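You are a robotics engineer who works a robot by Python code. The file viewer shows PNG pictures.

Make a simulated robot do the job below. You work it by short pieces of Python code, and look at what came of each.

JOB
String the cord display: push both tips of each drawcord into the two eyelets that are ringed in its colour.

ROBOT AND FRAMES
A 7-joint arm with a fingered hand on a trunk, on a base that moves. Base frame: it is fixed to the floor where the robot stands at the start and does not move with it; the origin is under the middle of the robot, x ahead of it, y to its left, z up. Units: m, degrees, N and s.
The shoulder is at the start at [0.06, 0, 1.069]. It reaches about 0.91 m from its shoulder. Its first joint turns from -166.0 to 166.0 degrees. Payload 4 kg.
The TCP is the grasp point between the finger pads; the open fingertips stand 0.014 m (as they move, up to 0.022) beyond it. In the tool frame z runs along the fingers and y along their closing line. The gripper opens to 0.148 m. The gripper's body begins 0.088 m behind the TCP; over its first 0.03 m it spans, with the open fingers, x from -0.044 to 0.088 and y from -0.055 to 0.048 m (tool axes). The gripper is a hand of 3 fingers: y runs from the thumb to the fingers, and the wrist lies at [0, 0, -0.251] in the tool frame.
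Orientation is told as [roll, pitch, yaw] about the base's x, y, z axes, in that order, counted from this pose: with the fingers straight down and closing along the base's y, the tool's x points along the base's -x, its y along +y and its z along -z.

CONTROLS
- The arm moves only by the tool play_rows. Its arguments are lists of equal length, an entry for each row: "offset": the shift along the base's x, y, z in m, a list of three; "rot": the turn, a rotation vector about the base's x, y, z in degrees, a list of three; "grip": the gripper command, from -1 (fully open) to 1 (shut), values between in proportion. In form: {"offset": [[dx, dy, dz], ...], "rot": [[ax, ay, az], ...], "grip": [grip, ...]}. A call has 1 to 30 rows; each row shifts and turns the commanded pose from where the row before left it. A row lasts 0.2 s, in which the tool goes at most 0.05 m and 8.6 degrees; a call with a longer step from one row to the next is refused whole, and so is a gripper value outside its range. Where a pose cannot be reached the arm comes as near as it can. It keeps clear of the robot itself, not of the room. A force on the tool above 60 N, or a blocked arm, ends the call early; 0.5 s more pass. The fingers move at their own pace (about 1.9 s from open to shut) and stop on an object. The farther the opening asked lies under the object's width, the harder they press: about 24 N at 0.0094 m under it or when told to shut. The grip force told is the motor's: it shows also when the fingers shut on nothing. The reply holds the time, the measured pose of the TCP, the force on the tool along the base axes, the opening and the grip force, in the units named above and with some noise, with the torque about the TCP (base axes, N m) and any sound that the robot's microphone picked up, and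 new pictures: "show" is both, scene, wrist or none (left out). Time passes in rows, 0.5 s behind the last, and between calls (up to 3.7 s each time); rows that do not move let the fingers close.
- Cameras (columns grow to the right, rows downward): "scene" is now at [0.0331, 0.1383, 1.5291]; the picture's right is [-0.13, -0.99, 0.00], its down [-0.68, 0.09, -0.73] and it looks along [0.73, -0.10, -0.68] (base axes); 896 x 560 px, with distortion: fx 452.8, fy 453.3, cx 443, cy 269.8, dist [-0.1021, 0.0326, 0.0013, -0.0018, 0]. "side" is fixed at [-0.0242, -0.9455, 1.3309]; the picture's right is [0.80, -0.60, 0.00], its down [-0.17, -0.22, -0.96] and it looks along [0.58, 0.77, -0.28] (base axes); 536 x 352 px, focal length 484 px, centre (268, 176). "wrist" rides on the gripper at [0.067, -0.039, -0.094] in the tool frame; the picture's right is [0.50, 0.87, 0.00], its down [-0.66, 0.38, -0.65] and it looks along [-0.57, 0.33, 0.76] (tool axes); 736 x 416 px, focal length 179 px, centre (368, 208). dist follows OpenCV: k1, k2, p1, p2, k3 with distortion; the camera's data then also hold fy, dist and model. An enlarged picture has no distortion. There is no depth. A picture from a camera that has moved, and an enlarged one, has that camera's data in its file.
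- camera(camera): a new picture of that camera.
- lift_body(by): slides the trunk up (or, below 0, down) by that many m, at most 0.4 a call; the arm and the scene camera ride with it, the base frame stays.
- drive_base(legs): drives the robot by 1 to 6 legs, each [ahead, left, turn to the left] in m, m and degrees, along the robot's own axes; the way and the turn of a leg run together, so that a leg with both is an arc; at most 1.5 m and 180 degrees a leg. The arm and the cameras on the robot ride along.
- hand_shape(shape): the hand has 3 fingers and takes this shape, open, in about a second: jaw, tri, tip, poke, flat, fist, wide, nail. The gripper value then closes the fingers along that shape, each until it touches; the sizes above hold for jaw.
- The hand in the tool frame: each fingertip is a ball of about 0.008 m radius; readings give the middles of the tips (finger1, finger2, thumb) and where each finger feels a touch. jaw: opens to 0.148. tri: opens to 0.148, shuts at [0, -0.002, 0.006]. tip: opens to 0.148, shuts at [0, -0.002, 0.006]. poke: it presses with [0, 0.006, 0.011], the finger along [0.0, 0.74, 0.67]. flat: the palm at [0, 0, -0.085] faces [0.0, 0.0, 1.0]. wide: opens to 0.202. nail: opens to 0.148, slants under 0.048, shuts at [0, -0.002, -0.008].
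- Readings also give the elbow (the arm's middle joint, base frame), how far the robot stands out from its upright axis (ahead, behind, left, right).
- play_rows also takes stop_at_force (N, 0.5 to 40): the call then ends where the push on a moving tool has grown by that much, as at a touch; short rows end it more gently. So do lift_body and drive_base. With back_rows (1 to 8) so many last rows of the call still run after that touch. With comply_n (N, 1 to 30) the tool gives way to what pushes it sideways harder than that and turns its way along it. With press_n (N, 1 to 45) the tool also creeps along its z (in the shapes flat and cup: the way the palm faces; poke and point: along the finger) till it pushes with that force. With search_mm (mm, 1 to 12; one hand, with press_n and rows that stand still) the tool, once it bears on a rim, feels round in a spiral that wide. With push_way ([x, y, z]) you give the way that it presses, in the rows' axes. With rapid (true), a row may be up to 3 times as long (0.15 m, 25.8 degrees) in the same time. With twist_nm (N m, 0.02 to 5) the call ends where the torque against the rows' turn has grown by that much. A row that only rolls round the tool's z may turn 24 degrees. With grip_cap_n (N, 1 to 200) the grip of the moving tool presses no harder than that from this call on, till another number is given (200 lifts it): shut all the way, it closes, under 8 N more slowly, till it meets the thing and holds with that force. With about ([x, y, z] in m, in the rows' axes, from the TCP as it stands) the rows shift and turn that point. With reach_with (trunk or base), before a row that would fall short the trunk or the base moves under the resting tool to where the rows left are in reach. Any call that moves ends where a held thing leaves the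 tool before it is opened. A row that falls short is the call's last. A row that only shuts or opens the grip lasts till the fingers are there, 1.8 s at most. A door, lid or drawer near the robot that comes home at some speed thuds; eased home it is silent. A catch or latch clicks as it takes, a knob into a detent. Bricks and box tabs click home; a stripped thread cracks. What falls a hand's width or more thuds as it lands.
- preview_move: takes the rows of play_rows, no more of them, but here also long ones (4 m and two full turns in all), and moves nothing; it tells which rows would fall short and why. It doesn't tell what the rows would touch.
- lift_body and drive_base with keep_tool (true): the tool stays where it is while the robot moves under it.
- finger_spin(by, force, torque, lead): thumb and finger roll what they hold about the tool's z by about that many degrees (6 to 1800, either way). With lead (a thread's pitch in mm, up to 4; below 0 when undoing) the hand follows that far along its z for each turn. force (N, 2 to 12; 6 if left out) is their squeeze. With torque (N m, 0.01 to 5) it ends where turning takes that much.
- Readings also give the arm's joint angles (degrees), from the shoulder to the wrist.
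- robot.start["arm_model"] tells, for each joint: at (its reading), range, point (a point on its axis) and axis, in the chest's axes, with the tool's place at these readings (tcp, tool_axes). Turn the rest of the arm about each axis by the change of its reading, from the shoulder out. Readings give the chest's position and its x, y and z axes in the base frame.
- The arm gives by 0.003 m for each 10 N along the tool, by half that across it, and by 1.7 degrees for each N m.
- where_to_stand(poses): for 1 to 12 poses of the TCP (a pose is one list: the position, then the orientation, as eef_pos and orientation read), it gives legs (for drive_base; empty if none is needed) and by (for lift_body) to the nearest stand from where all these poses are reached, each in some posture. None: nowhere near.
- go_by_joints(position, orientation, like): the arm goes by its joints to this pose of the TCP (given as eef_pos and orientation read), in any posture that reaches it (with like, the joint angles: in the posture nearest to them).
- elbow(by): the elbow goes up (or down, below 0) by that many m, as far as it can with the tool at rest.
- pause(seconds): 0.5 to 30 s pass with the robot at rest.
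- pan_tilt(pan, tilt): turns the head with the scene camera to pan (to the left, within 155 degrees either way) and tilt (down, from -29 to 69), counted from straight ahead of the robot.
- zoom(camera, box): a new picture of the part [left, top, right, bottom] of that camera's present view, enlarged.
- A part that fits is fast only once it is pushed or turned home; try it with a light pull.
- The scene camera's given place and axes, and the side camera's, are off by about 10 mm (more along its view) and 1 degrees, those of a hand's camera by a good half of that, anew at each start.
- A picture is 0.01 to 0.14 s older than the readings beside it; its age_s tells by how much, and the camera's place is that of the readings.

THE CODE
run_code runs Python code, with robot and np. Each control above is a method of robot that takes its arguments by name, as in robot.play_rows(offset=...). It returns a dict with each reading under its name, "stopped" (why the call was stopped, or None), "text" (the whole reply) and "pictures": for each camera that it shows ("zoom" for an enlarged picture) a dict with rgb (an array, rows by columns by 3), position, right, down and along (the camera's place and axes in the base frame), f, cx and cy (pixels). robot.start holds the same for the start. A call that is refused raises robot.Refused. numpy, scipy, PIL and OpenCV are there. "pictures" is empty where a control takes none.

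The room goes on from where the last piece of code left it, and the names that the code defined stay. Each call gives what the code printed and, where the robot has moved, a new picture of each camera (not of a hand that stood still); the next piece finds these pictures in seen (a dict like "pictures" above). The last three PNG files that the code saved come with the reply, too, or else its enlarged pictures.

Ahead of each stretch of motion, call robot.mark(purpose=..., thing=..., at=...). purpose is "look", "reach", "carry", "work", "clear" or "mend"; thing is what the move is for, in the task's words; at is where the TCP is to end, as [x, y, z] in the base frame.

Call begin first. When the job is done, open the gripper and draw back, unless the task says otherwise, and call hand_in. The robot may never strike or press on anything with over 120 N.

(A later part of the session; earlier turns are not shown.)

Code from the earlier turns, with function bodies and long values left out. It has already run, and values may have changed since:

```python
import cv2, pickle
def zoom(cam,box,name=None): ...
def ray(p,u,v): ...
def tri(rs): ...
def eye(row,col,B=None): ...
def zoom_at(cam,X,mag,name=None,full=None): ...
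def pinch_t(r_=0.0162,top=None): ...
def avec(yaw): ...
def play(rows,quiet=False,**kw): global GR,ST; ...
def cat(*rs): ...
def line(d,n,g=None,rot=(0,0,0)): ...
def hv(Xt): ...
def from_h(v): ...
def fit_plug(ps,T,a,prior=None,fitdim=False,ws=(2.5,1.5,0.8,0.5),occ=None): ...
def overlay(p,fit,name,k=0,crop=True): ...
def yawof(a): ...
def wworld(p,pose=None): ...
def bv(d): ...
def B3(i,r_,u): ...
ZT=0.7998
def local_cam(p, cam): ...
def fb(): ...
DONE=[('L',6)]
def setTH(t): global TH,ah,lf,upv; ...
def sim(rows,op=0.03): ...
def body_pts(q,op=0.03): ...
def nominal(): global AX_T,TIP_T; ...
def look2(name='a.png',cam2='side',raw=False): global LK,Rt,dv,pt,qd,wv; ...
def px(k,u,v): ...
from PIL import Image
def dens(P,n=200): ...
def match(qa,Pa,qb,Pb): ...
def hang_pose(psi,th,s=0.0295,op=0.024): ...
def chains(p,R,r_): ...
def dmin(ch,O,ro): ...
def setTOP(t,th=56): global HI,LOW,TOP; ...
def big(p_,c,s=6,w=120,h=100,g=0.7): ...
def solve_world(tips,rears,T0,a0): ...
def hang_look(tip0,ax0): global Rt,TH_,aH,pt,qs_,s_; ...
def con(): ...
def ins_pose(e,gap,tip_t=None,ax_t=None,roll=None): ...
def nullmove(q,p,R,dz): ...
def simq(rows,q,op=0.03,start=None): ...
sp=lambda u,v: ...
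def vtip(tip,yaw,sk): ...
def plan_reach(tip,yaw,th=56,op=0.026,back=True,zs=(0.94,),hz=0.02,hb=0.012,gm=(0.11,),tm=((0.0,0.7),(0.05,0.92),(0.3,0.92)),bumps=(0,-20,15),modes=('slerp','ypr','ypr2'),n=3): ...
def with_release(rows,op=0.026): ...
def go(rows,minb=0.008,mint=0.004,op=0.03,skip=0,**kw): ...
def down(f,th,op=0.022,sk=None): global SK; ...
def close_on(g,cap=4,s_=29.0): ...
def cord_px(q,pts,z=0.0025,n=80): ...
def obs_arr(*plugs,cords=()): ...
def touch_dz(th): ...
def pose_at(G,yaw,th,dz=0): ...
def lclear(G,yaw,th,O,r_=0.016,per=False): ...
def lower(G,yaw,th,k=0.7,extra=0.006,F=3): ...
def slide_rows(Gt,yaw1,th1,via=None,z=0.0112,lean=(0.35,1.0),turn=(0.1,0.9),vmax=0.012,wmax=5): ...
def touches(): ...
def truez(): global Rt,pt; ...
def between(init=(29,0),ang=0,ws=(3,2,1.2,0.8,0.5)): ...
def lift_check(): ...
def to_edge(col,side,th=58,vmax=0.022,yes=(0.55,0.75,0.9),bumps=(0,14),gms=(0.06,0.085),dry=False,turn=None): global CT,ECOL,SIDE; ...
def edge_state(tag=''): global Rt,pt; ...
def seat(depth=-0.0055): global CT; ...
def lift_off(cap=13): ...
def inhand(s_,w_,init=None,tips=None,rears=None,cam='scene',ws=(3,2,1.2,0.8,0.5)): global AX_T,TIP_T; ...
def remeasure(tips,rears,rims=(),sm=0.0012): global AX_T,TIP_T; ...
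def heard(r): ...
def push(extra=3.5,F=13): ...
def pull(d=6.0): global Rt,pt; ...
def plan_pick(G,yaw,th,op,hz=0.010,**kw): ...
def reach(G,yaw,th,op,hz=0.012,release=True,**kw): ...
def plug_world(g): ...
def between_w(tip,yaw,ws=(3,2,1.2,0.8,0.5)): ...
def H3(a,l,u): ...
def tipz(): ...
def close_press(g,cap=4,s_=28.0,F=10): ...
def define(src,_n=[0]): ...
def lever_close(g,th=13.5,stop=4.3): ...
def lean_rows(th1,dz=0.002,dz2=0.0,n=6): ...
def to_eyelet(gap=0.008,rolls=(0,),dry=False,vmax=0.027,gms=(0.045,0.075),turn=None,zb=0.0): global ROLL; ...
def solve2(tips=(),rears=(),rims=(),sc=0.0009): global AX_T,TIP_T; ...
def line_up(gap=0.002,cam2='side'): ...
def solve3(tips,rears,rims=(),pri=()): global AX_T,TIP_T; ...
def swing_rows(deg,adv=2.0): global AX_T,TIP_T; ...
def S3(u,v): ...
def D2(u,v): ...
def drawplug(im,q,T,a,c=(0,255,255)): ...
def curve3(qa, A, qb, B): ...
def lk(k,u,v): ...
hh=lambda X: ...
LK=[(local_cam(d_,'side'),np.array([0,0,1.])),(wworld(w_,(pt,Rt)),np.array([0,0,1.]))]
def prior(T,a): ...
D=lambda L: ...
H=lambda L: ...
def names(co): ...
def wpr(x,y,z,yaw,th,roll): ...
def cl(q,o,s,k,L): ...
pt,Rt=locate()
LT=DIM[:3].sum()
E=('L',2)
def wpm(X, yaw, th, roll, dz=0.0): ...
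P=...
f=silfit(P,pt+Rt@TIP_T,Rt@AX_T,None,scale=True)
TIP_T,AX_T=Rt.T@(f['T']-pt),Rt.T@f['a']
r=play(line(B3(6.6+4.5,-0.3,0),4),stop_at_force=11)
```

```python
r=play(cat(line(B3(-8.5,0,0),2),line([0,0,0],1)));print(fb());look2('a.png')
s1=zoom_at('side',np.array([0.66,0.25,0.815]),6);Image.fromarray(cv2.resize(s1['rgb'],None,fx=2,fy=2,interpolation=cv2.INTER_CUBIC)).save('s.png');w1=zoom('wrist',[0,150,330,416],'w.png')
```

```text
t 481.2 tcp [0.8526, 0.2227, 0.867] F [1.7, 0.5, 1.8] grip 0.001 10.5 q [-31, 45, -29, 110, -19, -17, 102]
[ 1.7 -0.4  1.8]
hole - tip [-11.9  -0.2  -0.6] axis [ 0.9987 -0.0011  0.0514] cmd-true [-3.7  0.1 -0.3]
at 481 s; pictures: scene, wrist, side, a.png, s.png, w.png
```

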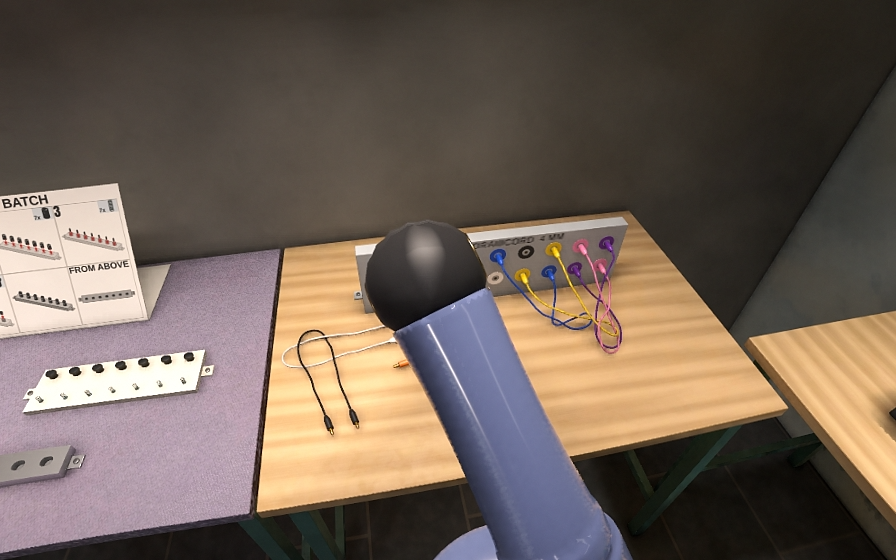

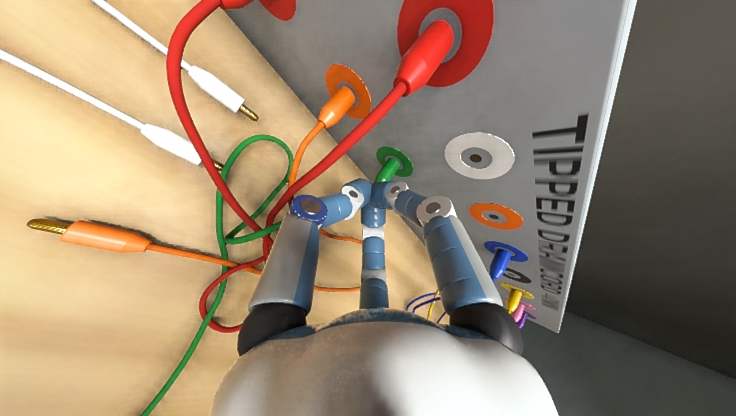

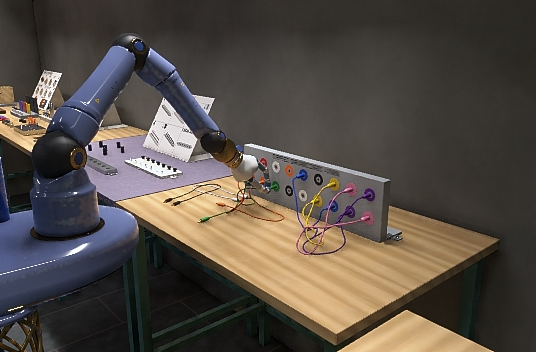

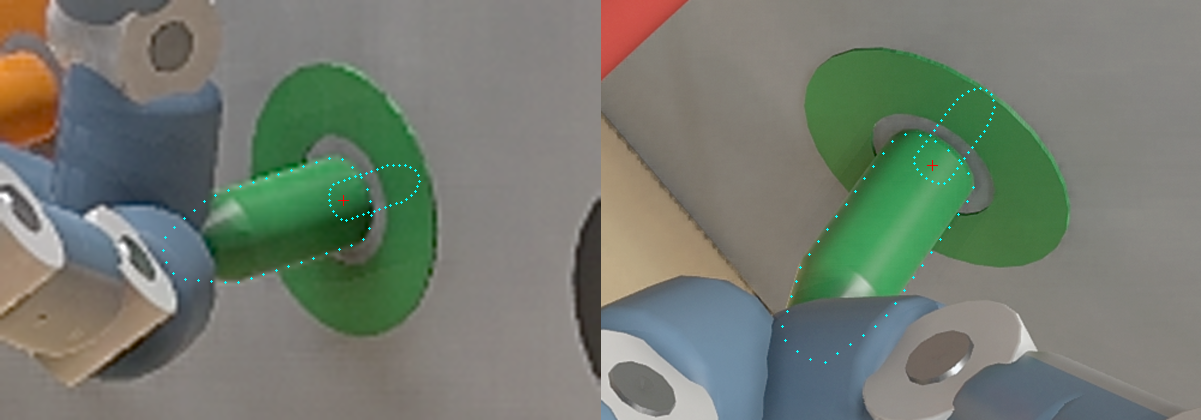

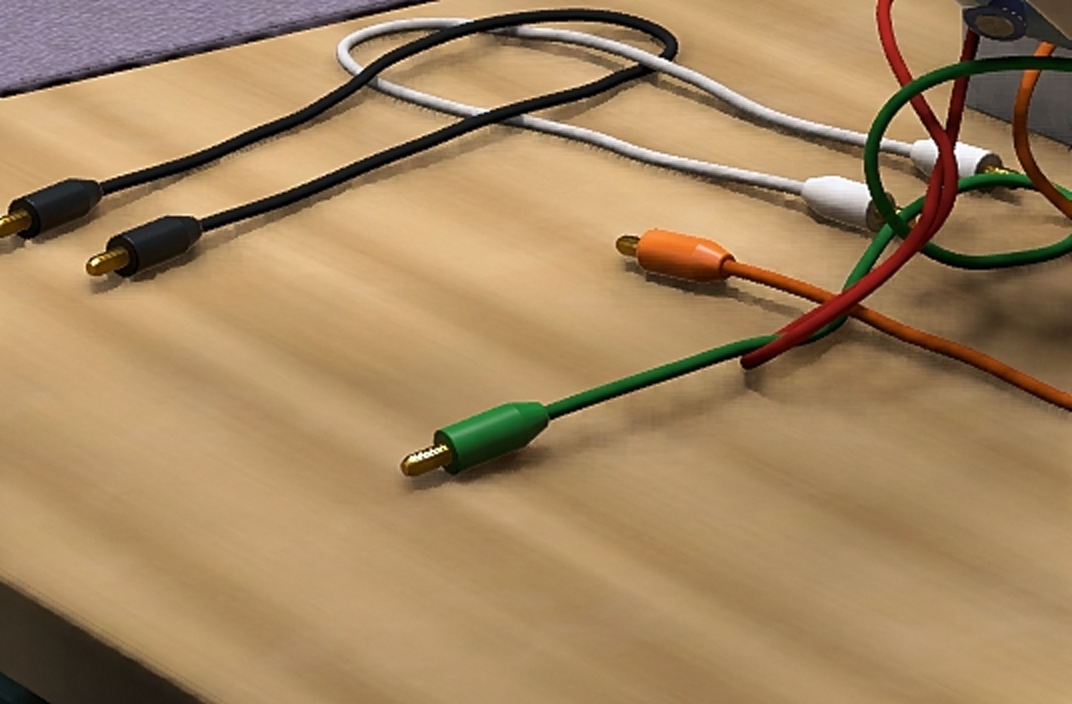

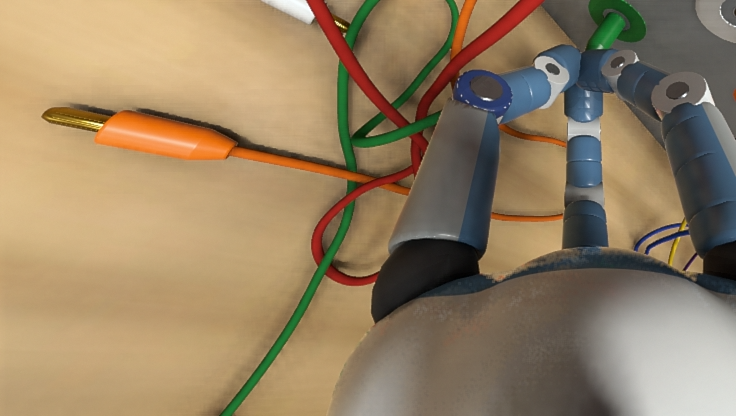

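```python
DONE.append(E);COL='orange';print(len(DONE))
w2=zoom('wrist',[10,190,190,290]);qw=wworld(w2,(pt,Rt));qw1=wworld(w1,(pt,Rt));qs=local_cam(s1,'side')
A,e=tri([ray(qw1,43,114),ray(qs,617/2,244/2)]);B,e2=tri([ray(qw1,233,151),ray(qs,728/2,266/2)]);print(A,B,e,e2,np.linalg.norm(A-B))
f=fit_plug([qw,qs],A,A-B,ws=(2,1.2,0.7,0.5));print(f['T'],f['a'],yawof(f['a']),f['n'],f['inl']);OT,OA=f['T'],f['a']
Image.fromarray(np.hstack([cv2.resize(overlay(q,f,None,k),(500,400)) for k,q in enumerate([qw,qs])])).save('a.png')
curve3(qw1,[(245,153),(275,160),(310,168),(345,175),(400,189)],qs,H([(725,265),(770,280),(820,295),(860,313),(900,333),(950,350)]))
print('green');curve3(qw1,[(228,410),(262,370),(300,310),(325,265),(345,215),(352,170),(345,120),(345,70)],qs,H([(548,411),(600,393),(660,373),(720,353),(770,341),(815,335),(840,310),(860,275),(885,235),(915,208),(960,187),(1000,180)]));None
```

```text
12
[0.7348 0.334  0.8049] [0.7459 0.2949 0.8073] [np.float64(0.0002580927925184553), np.float64(0.00025809279251859705)] [np.float64(0.0003613017571909586), np.float64(0.00036130175719102013)] 0.04073422798733931
[0.7357 0.3339 0.8048] [-0.2538  0.9658 -0.0535] 104.72256535843977 259 184
   (245, 153) [0.7471 0.2915 0.8071] h 7.3 e 0.0
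   (275, 160) [0.749  0.2826 0.807 ] h 7.2 e 0.0
   (310, 168) [0.7515 0.271  0.807 ] h 7.2 e 0.0
   (345, 175) [0.7545 0.2581 0.8065] h 6.7 e 0.0
   (400, 189) [0.7586 0.232  0.804 ] h 4.2 e 0.0
green
   (228, 410) [0.6573 0.2276 0.8097] h 9.9 e 0.0
   (262, 370) [0.6738 0.2281 0.8107] h 10.9 e 0.1
   (300, 310) [0.6987 0.2327 0.8104] h 10.6 e 0.1
   (325, 265) [0.7175 0.2372 0.8087] h 8.9 e 0.0
   (345, 215) [0.7379 0.2446 0.8042] h 4.4 e 0.1
   (352, 170) [0.7574 0.257  0.8053] h 5.5 e 0.0
   (345, 120) [0.7749 0.2747 0.8051] h 5.3 e 0.0
   (345, 70) [0.7933 0.2896 0.8084] h 8.6 e 0.0
at 481 s; pictures: a.png
```

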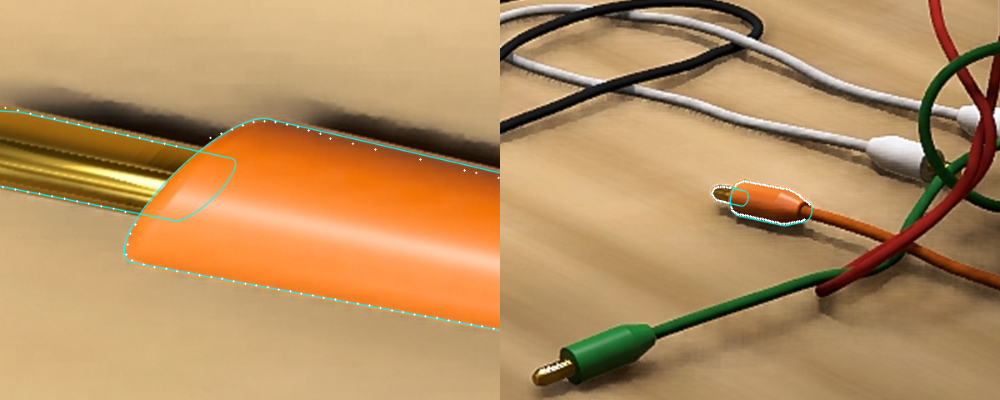

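```python
OY=yawof(OA);G_=OT-0.0305*avec(OY);setTH(13.5)
W=[wp(0.79,0.21,0.905,15,55),wp(0.745,0.24,0.93,55,48),wp(0.722,0.295,0.895,92,28),wp(0.728,0.303,0.845,OY,15),wp(G_[0],G_[1],ZT+0.022,OY,13.5)]
rows=leave(W,op=0.019,op0=0.02,back=(-14,0,14),first=(0.8,0,0,0.012),dry=True,vmax=0.035);print(sim(rows,0.02)[1][::3].round());print(robot.preview_move(**rows)['text'])
```

```text
rows 19 board 0.018 table 0.012 ik True q6 17 margin 19 step 13 [ -30.   52.  -31.   87. -134.  -57.  115.]
[[ -31.   45.  -29.  110.  -19.  -17.  102.]
 [ -31.   37.  -31.  121.  -24.  -27.   98.]
 [ -20.   31.  -30.  127.  -54.  -44.   97.]
 [ -13.   30.  -29.  119.  -86.  -53.  107.]
 [ -17.   33.  -29.  109. -108.  -58.  112.]
 [ -23.   39.  -30.   98. -124.  -62.  115.]
 [ -30.   49.  -31.   89. -134.  -57.  115.]]
every row is in reach
fingertips at the last pose, as now bent (base frame): [[0.742, 0.314, 0.827], [0.751, 0.31, 0.824], [0.737, 0.306, 0.824]]
at 481 s; pictures: scene, wrist, side
```

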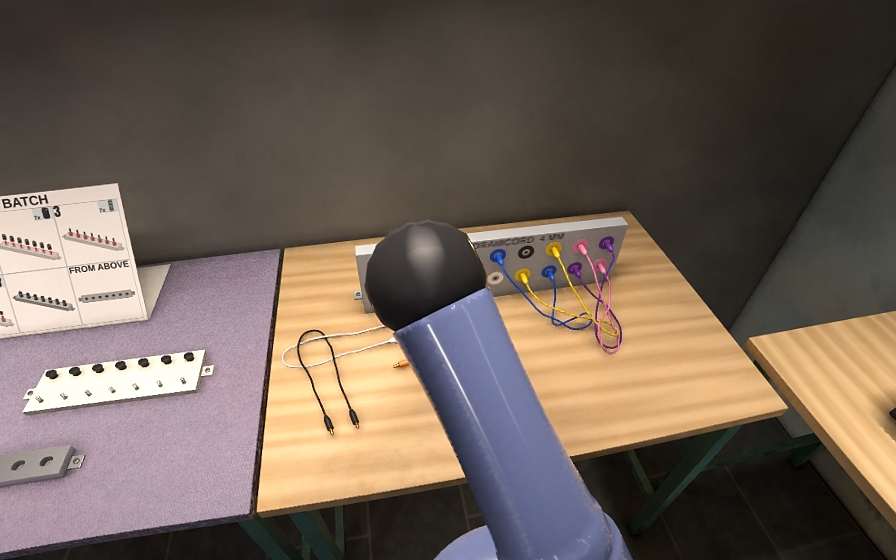

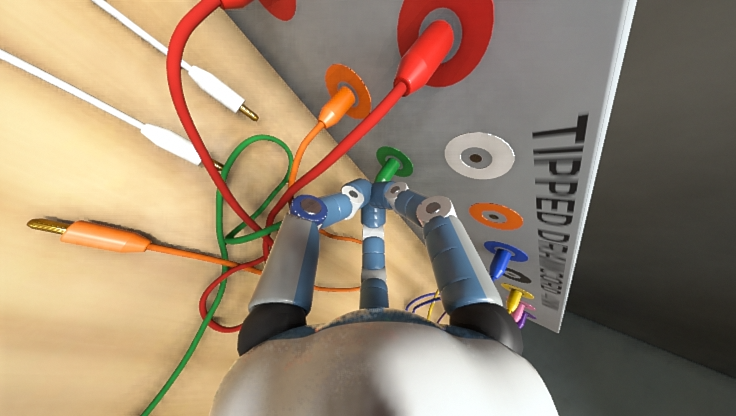

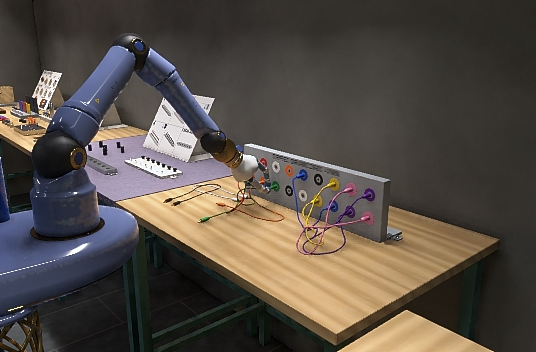

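```python
leave(W,op=0.019,op0=0.019,back=(-14,0,14),first=(0.8,0,0,0.012),vmax=0.035,thing='orange drawcord tip');E=('U',3);g=fit_below(OT,OY)
s1=zoom_at('side',np.array([0.76,0.28,0.83]),6);Image.fromarray(cv2.resize(s1['rgb'],None,fx=2,fy=2,interpolation=cv2.INTER_CUBIC)).save('s.png')
```

```text
rows 19 clear board 0.018 table 0.012 ik True min|q6| 18 end [-30, 52, -31, 87, -134, -57, 115]
t 485.9 tcp [0.7434, 0.3083, 0.8299] F [0.2, 0.8, 0.6] grip 0.0188 0.1 q [-30, 52, -32, 86, -133, -59, 115]
  only 0 eyelets
  true z of tips [28.1, 22.5, 22.9] contacts [] cmd-true [-2.   1.8 -0.9]
tip [ 33.1   2.3 -17.3] at 27 [  6.1   1.4 -17.3] yaw 2.0 pitch -0.0 51 49
at 486 s; pictures: scene, wrist, side, a.png, s.png
```

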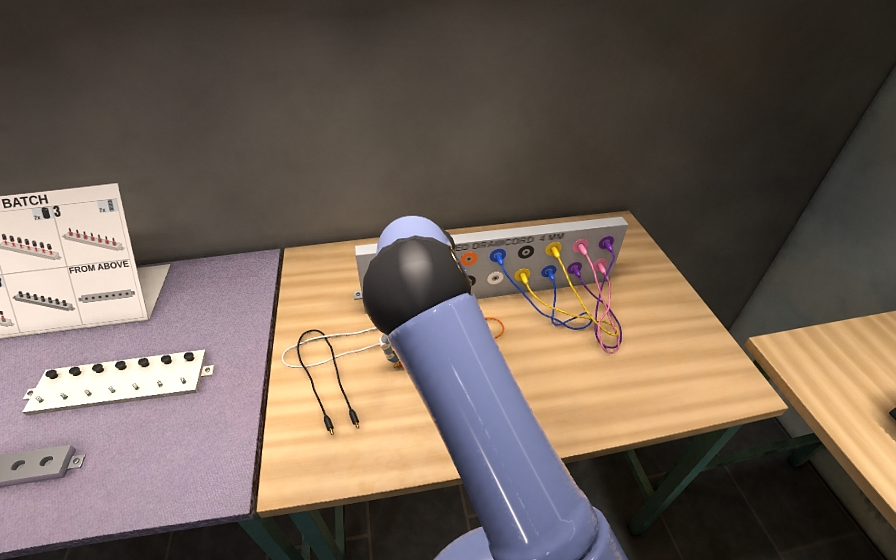

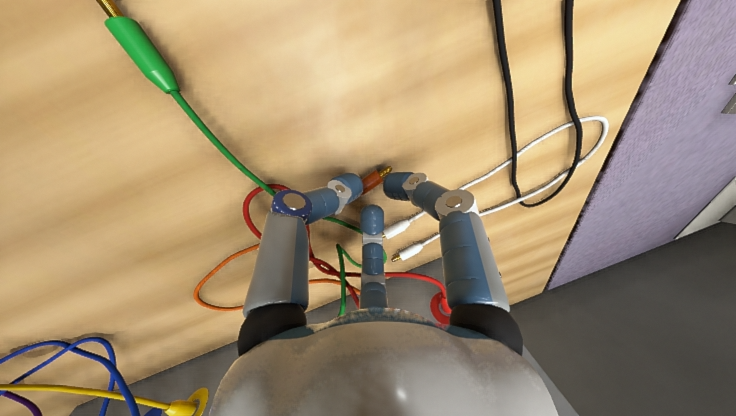

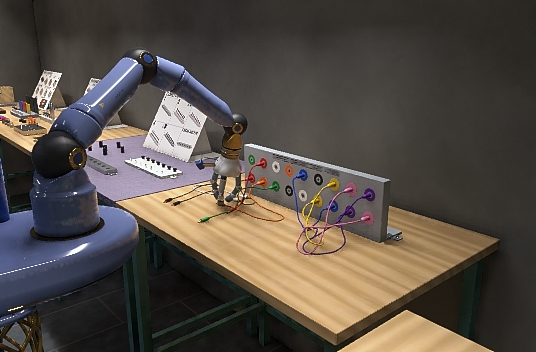

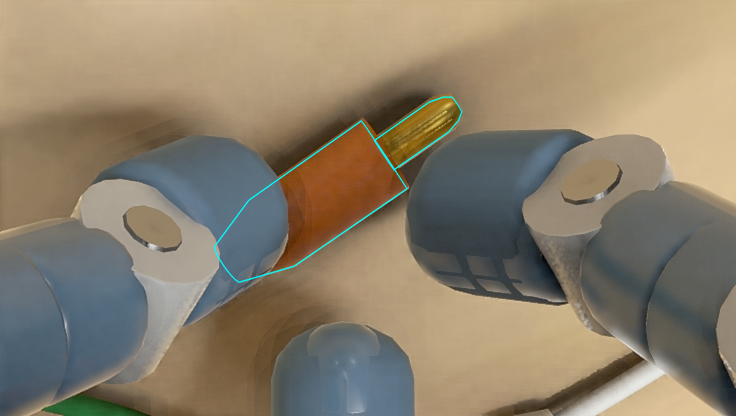

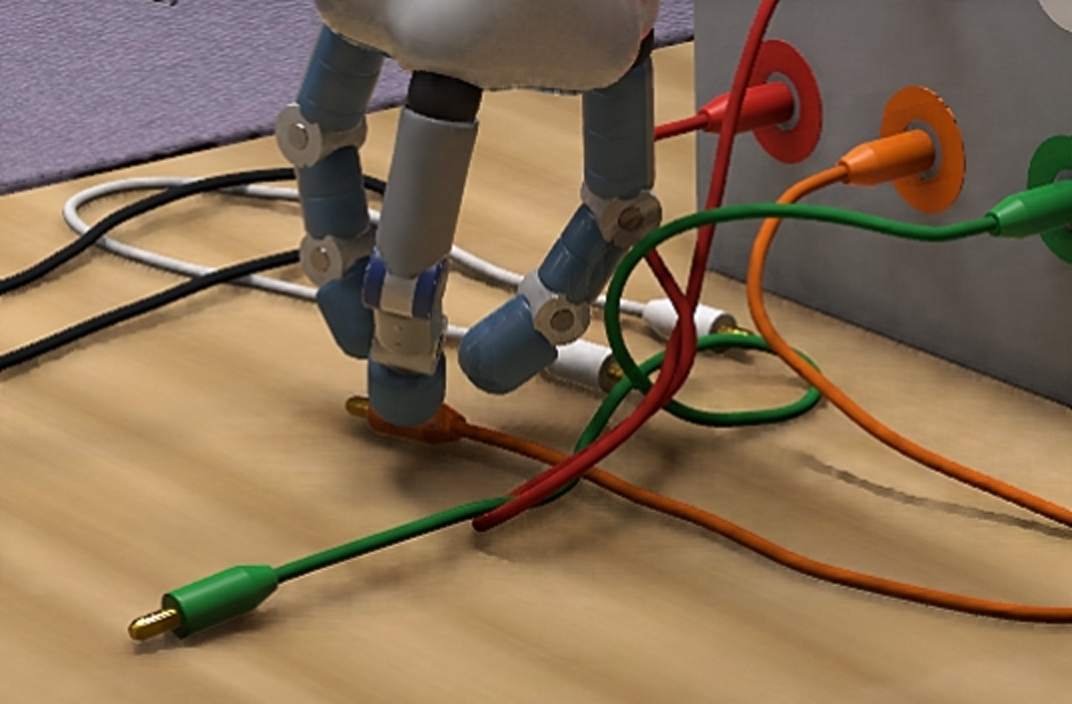

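```python
lever_close(g)
```

```text
shift [-2.2  3.4 -7.2] turn 2.0 height 22.7
t 487.6 tcp [0.7417, 0.3136, 0.8162] F [-0.7, 0.7, 4.4] grip 0.0165 4.3 q [-30, 54, -32, 86, -132, -58, 113]
  centres [[23.6, 0.2, 6.4], [0.8, -12.8, 0.5], [1.4, 12.5, 1.0]] contacts [[23.7, 2.0, -1.7], [1.1, -5.8, 0.4], [0.7, 5.7, 1.3]]
  only 0 eyelets
  true z of tips [15.8, 9.7, 10.4] contacts [7.7, 9.6, 10.6] cmd-true [-2.2  0.1 -3.3]
at 488 s; pictures: scene, wrist, side, a.png
```

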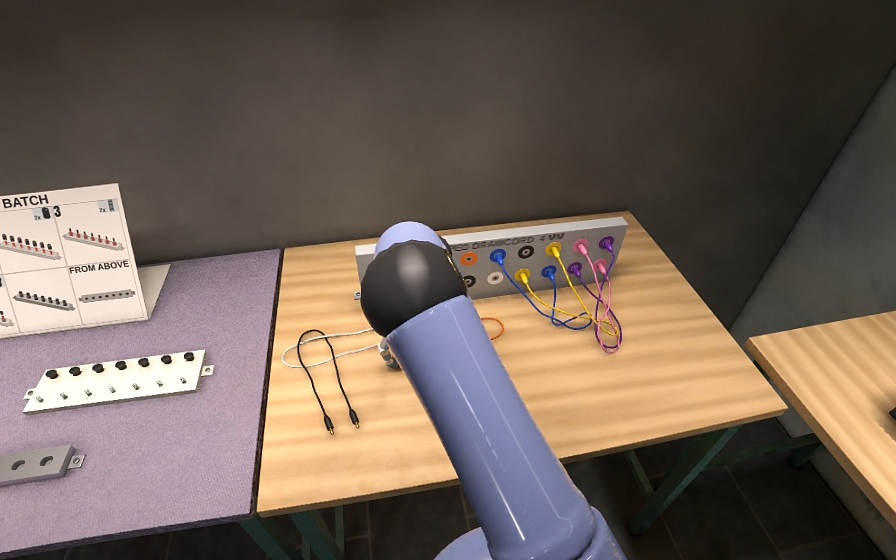

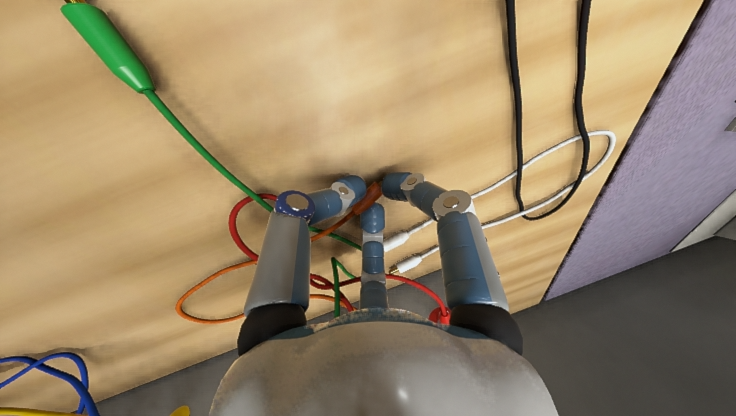

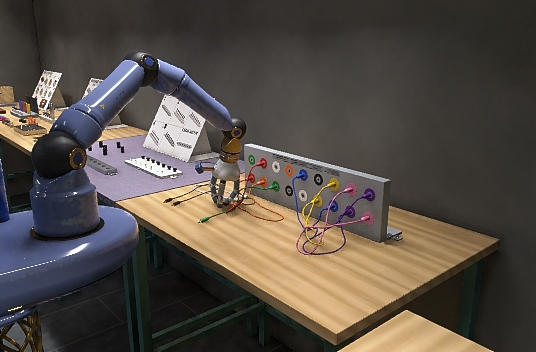

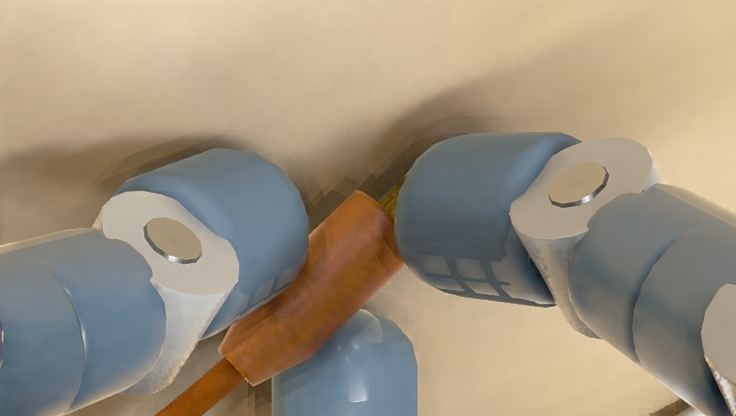

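```python
define('''
def lean_go(shift,th=50,dyaw=0,n=7,z0=0.004,ls=(0.15,1.0)):
    global TIP_T,AX_T
    robot.mark(purpose='carry',thing=COL+' drawcord tip',at=(cur()[0]+np.r_[shift,0.005]).tolist())
    p,R=cur();y=ypr(R)[0];th0=np.degrees(np.arccos(-R[2,2]));c=pinch_t(0.0144);G_=p+R@c;w=[]
    for s in np.linspace(0,1,n+1)[1:]:
        Rw=toolR(y+dyaw*sm(s,0.1,0.9),th0+(th-th0)*np.clip((s-ls[0])/(ls[1]-ls[0]),0,1),TOP);w.append((G_+np.r_[np.array(shift)*sm(s,0.1,0.85),z0*min(1,s*n)+0.002*sm(s,0.7,1)]-Rw@c,Rw))
    go(mkrows(w,vmax=0.012,wmax=7.5),minb=0.003,mint=-0.006,op=0.012);setTH(th);con();must(ntouch()>=2,'lost');truez();wz('/tmp/a.png')
    TIP_T=pinch_t()+from_h([29.2,0,3.0])/1000;AX_T=from_h([1,0,0.07]);AX_T/=np.linalg.norm(AX_T)
''')
lean_go([-0.028,0.035],50,-35)
s1=zoom_at('side',np.array([0.75,0.28,0.83]),5);Image.fromarray(cv2.resize(s1['rgb'],None,fx=2,fy=2,interpolation=cv2.INTER_CUBIC)).save('s.png')
```

```text
rows 9 clear board 0.060 table 0.000 ik True min|q6| 49 end [-11, 48, -13, 113, -85, -55, 88]
t 489.9 tcp [0.7141, 0.3423, 0.8214] F [-0.3, -0.4, 0.4] grip 0.0151 3.5 q [-11, 48, -14, 113, -85, -56, 88]
  centres [[11.4, -0.6, 15.5], [1.5, -11.7, 2.4], [0.5, 12.5, 1.7]] contacts [[11.3, 0.6, 8.3], [0.0, -6.9, 1.9], [1.4, 5.3, 2.6]]
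  only 2 eyelets
  true z of tips [28.0, 14.9, 14.1] contacts [20.8, 14.4, 15.1] cmd-true [-1.2  1.8 -1. ]
at 490 s; pictures: scene, wrist, side, a.png, s.png
```

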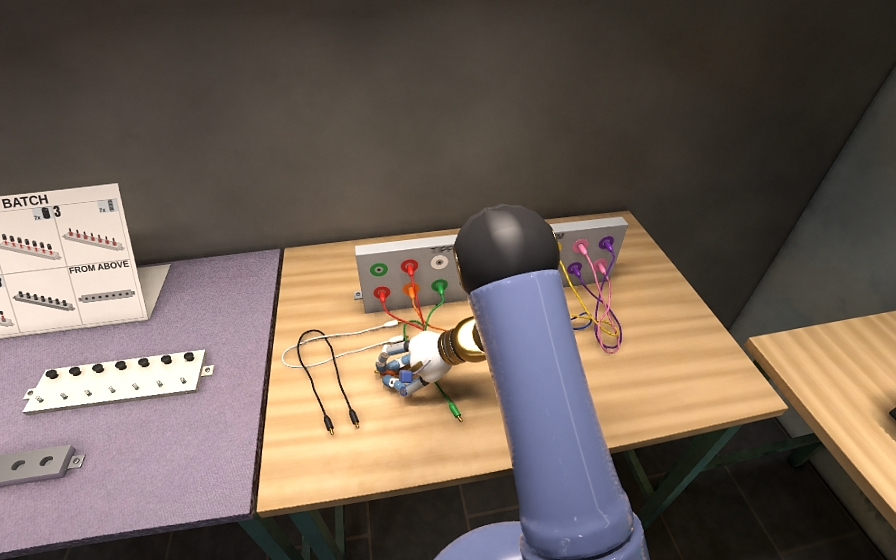

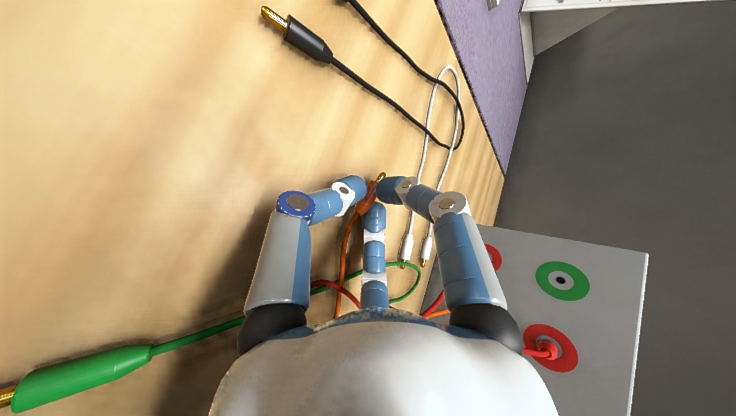

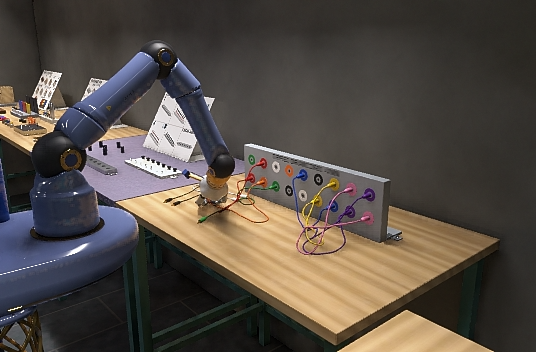

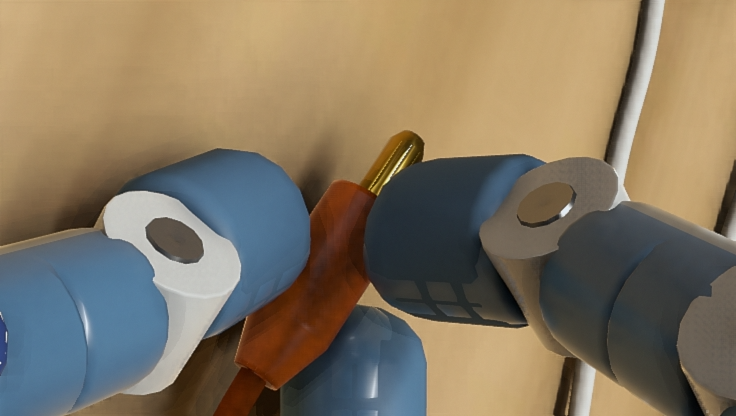

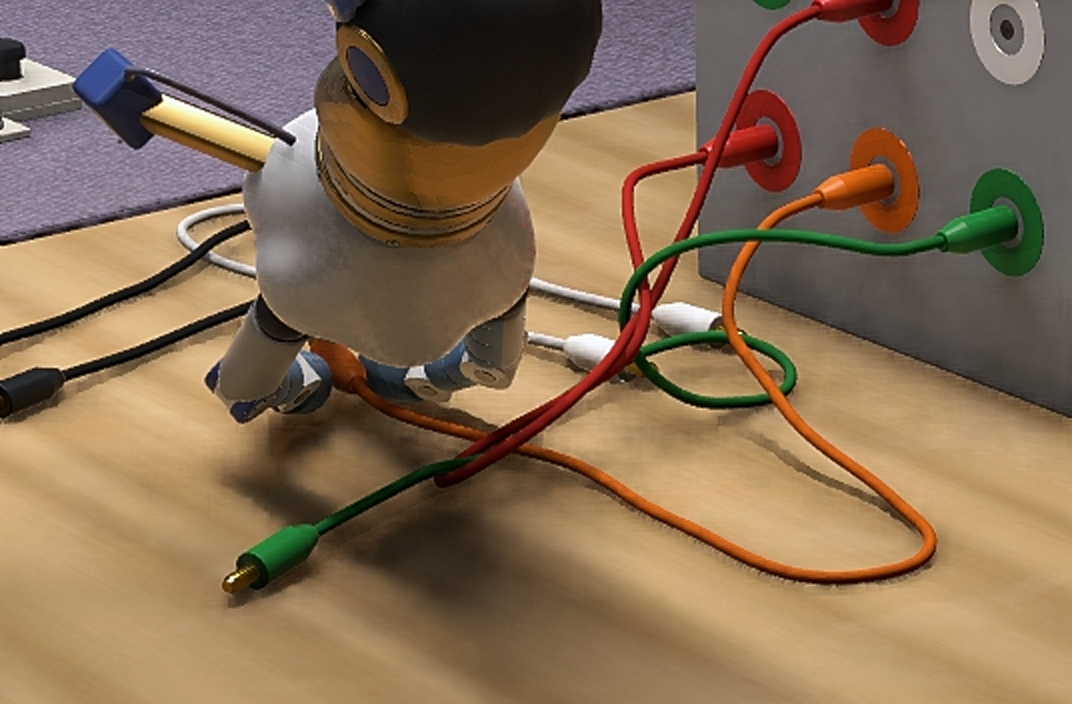

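```python
AX_T=from_h([1,0.15,0.04]);AX_T/=np.linalg.norm(AX_T);TIP_T=pinch_t()+from_h([29,4.5,2.8])/1000
for ro_ in(0,-12,10):
    W=[wp(0.712,0.325,0.855,62,51),wpr(0.715,0.265,0.905,38,53,ro_*0.3),wpr(0.745,0.195,0.93,10,54,ro_*0.7),wpr(0.80,0.162,0.93,-3,54,ro_)]
    rows=carry_by(W,gap=0.012,roll=ro_,dry=True)
```

```text
rows 14 board 0.016 table 0.019 ik True q6 10 margin 9 step 10 [-17.  34. -20. 109. -14. -10.  86.]
  tip gap [168 166 164 161 158 154 147 138 126 107  82  53  25  12]
  rows 14 board 0.016 table 0.019 ik True q6 12 margin 10 step 10 [ -2.  33.  -6. 109. -45. -12. 117.]
  tip gap [168 166 164 161 158 154 147 138 127 108  83  54  25  12]
  rows 14 board 0.016 table 0.019 ik True q6 9 margin 8 step 12 [-31.  38. -33. 109.   8.  -9.  65.]
  tip gap [168 166 164 161 158 154 148 138 127 107  82  54  25  12]
at 490 s; pictures: none, as the robot has not moved
```

```python
ro_=-8;W=[wp(0.712,0.325,0.855,66,51),wpr(0.715,0.265,0.905,40,53,ro_*0.3),wpr(0.745,0.195,0.93,8,55,ro_*0.7),wpr(0.80,0.162,0.93,-5,55,ro_)]
carry_by(W,gap=0.015,roll=ro_,vmax=0.024,grip_cap_n=9);look3()
s1=zoom('side',[195,160,315,238]);Image.fromarray(cv2.resize(s1['rgb'],None,fx=2,fy=2,interpolation=cv2.INTER_CUBIC)).save('s.png')
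```

```text
rows 16 clear board 0.019 table 0.016 ik True min|q6| 11 end [-5, 32, -9, 110, -31, -11, 103]
t 493.5 tcp [0.8583, 0.1573, 0.9348] F [0.3, 0.0, -0.7] grip 0.0125 7.8 q [-4, 32, -8, 110, -31, -10, 102]
  centres [[9.9, 0.3, 15.5], [1.0, -11.4, 2.2], [0.4, 11.6, 1.5]] contacts [[13.8, -1.5, 8.3], [0.8, -5.7, 1.8], [1.1, 6.3, 0.2]]
hole - tip [13.4 -0.1 -2.6] axis [1.     0.0002 0.0026] cmd-true [-1.6 -0.2 -2.5]
at 494 s; pictures: scene, wrist, side, a.png, b.png, s.png
```

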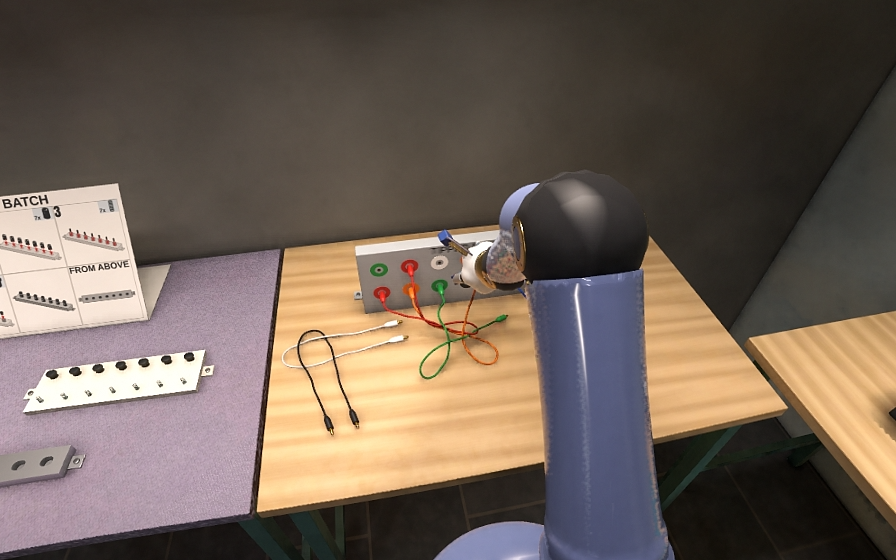

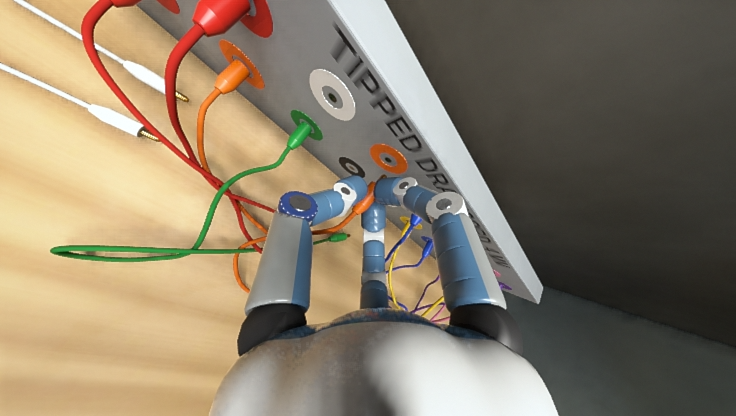

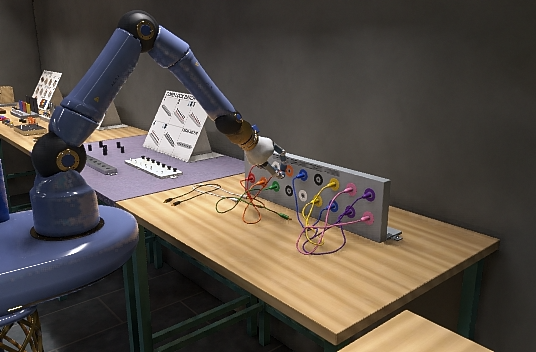

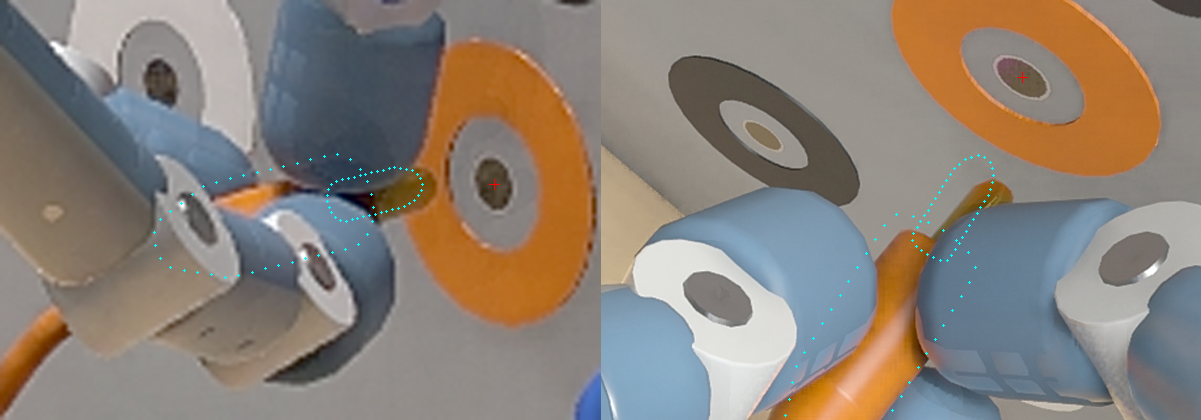

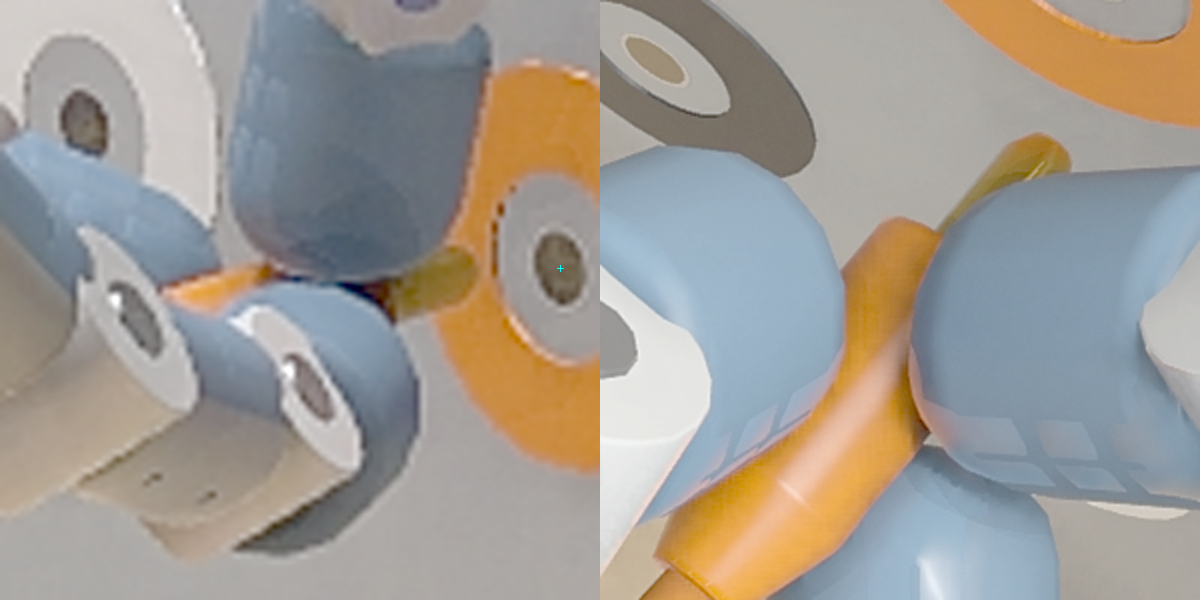

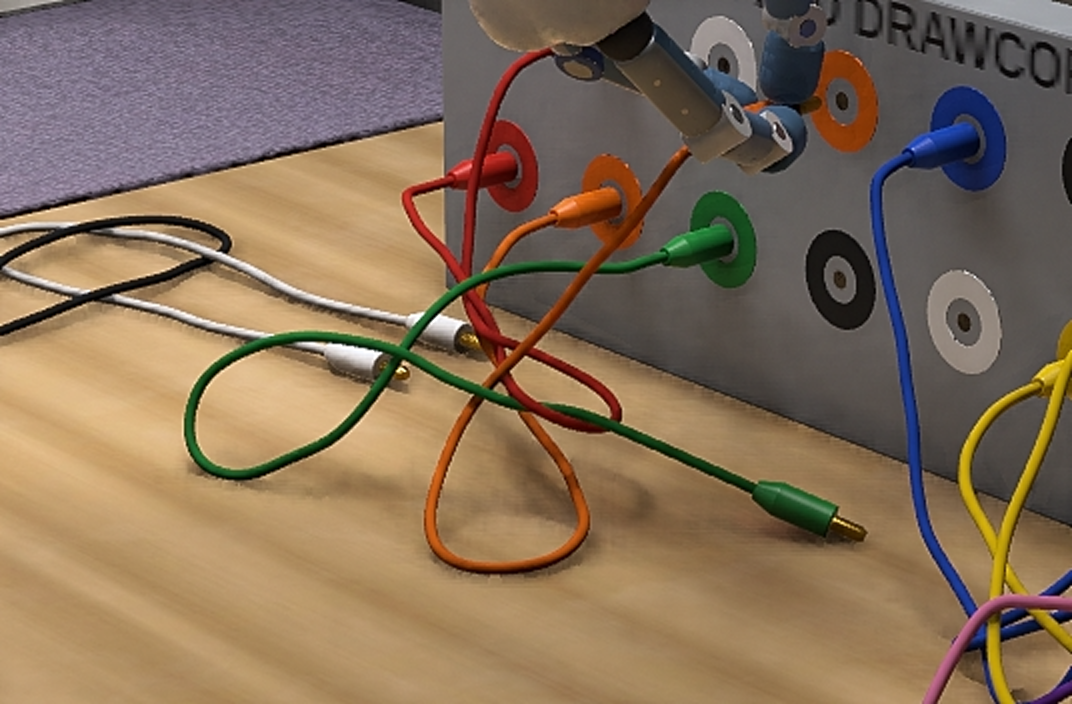

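```python
fit3(p0=[(412,263),(440,249),(462,248),(477,268),(470,297),(440,310),(402,321)],s0=[(170,288),(228,269)],s1=[(843,270),(865,240),(890,217),(912,218),(940,234),(926,438),(880,495),(836,553),(790,585),(654,556),(672,518)],p1=[(940,228),(975,182),(1010,143),(1040,133),(1068,152),(1070,170)])
Image.open('/tmp/a.png').save('c.png');aim(0.002)
```

```text
hole-tip [14.2 -3.5 -3.3] axis [0.9915 0.095  0.0884] hand [28.6  1.1  3.9] off z 48.0 scale [0. 0.] sd [0.1 0.2 0.2] res 1.6
t 494.7 tcp [0.8701, 0.1578, 0.9305] F [0.7, -0.1, -0.3] grip 0.0136 7.9 q [4, 34, 0, 107, -40, -12, 102]
  centres [[9.9, 0.3, 15.5], [0.2, -11.6, 2.4], [0.4, 11.6, 1.5]] contacts [[14.0, -0.3, 8.3], [1.0, -6.0, 1.2], [0.2, 5.9, 0.4]]
hole - tip [ 0.9 -1.1  0.3] axis [ 0.9941 -0.005   0.1079] cmd-true [-2.7 -1.3 -2.1]
at 495 s; pictures: scene, wrist, side, c.png, a.png
```

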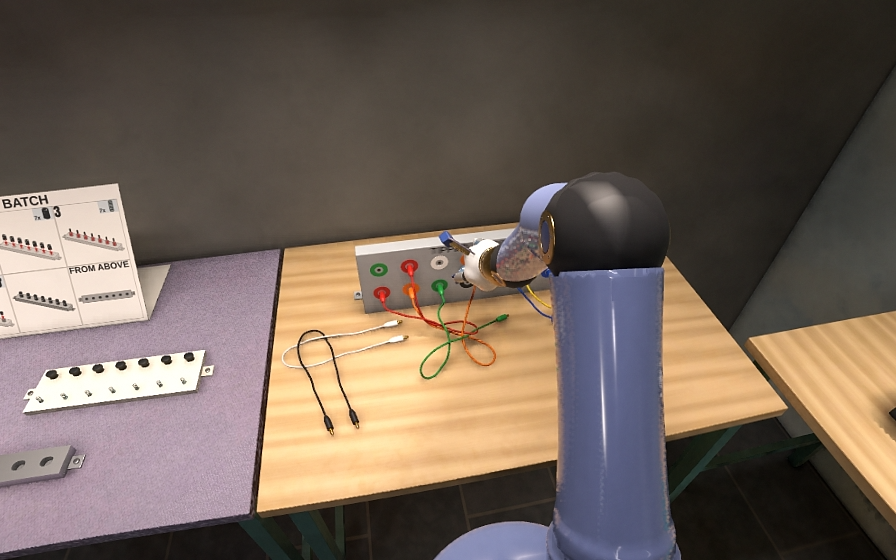

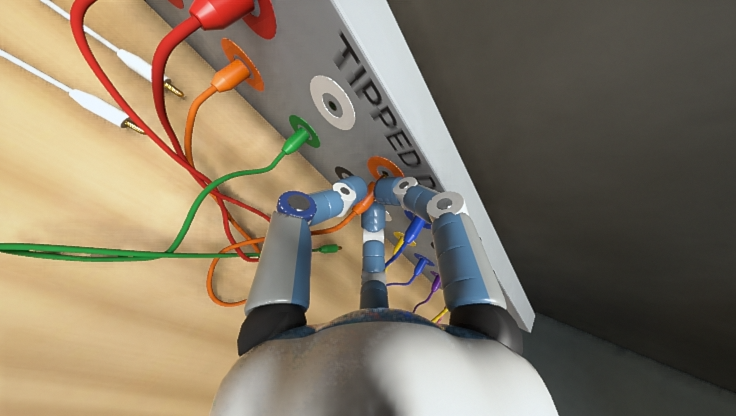

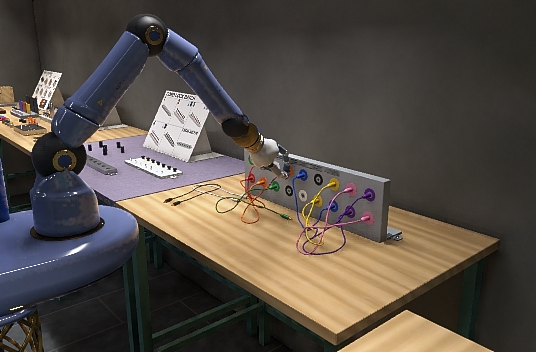

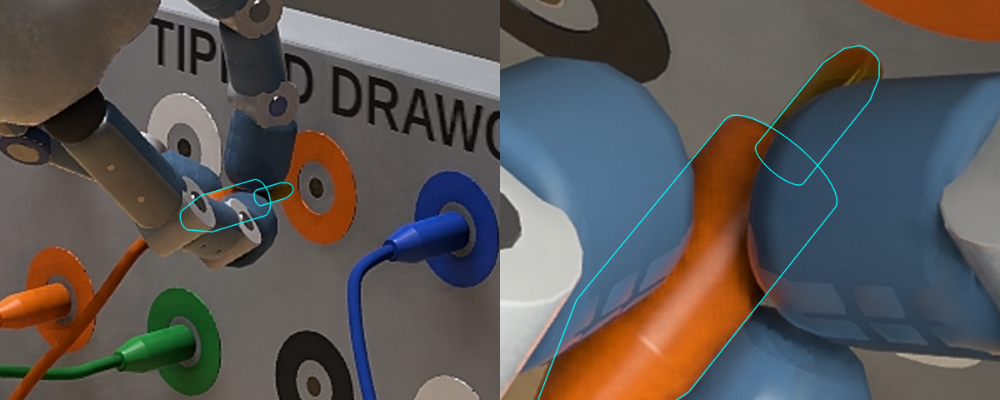

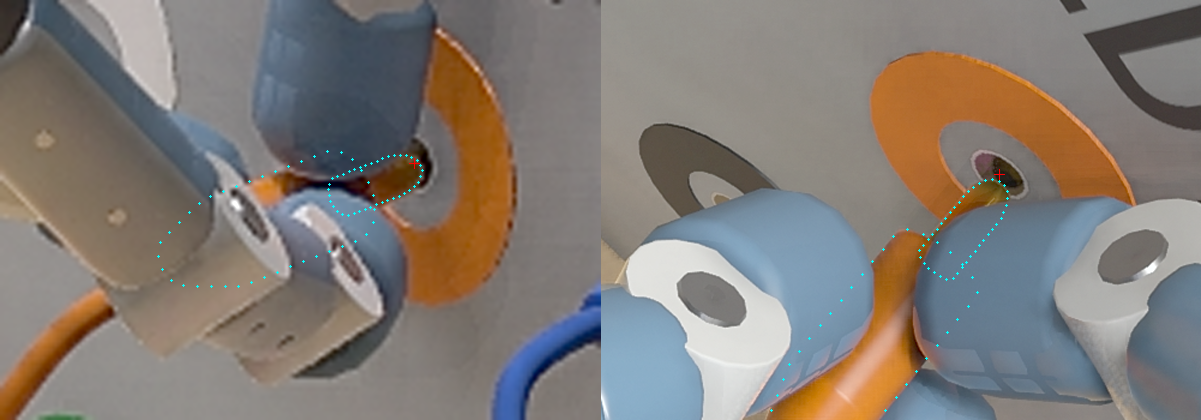

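```python
r=play(cat(line(B3(0.2,-1.3,0.1),1),line(B3(7.6,0,0.4),3)),stop_at_force=5);con();print(fb(),heard(r));look2('a.png');print(bv(midlow()-eye(*E)))
```

```text
t 496.4 tcp [0.8748, 0.1608, 0.931] F [-2.4, -1.1, -0.1] grip 0.0123 6.4 q [4, 35, 1, 106, -40, -11, 102] stopped in row 4: the force on the tool changed by as much as was asked; the commanded pose now lies on the ro
cmd [0.8758 0.1603 0.9298]
  centres [[9.8, 0.6, 14.7], [1.1, -11.7, 1.5], [0.4, 11.6, 1.5]] contacts [[12.2, -0.2, 7.2], [0.7, -5.6, 0.2], [0.9, 6.3, 0.3]]
[-2.5  1.  -0.1] []
hole - tip [-4.2  1.   0. ] axis [ 0.9943 -0.0046  0.1067] cmd-true [-0.4  0.7 -1.2]
[-23.8  -1.3  -1.5]
at 496 s; pictures: scene, wrist, side, a.png
```

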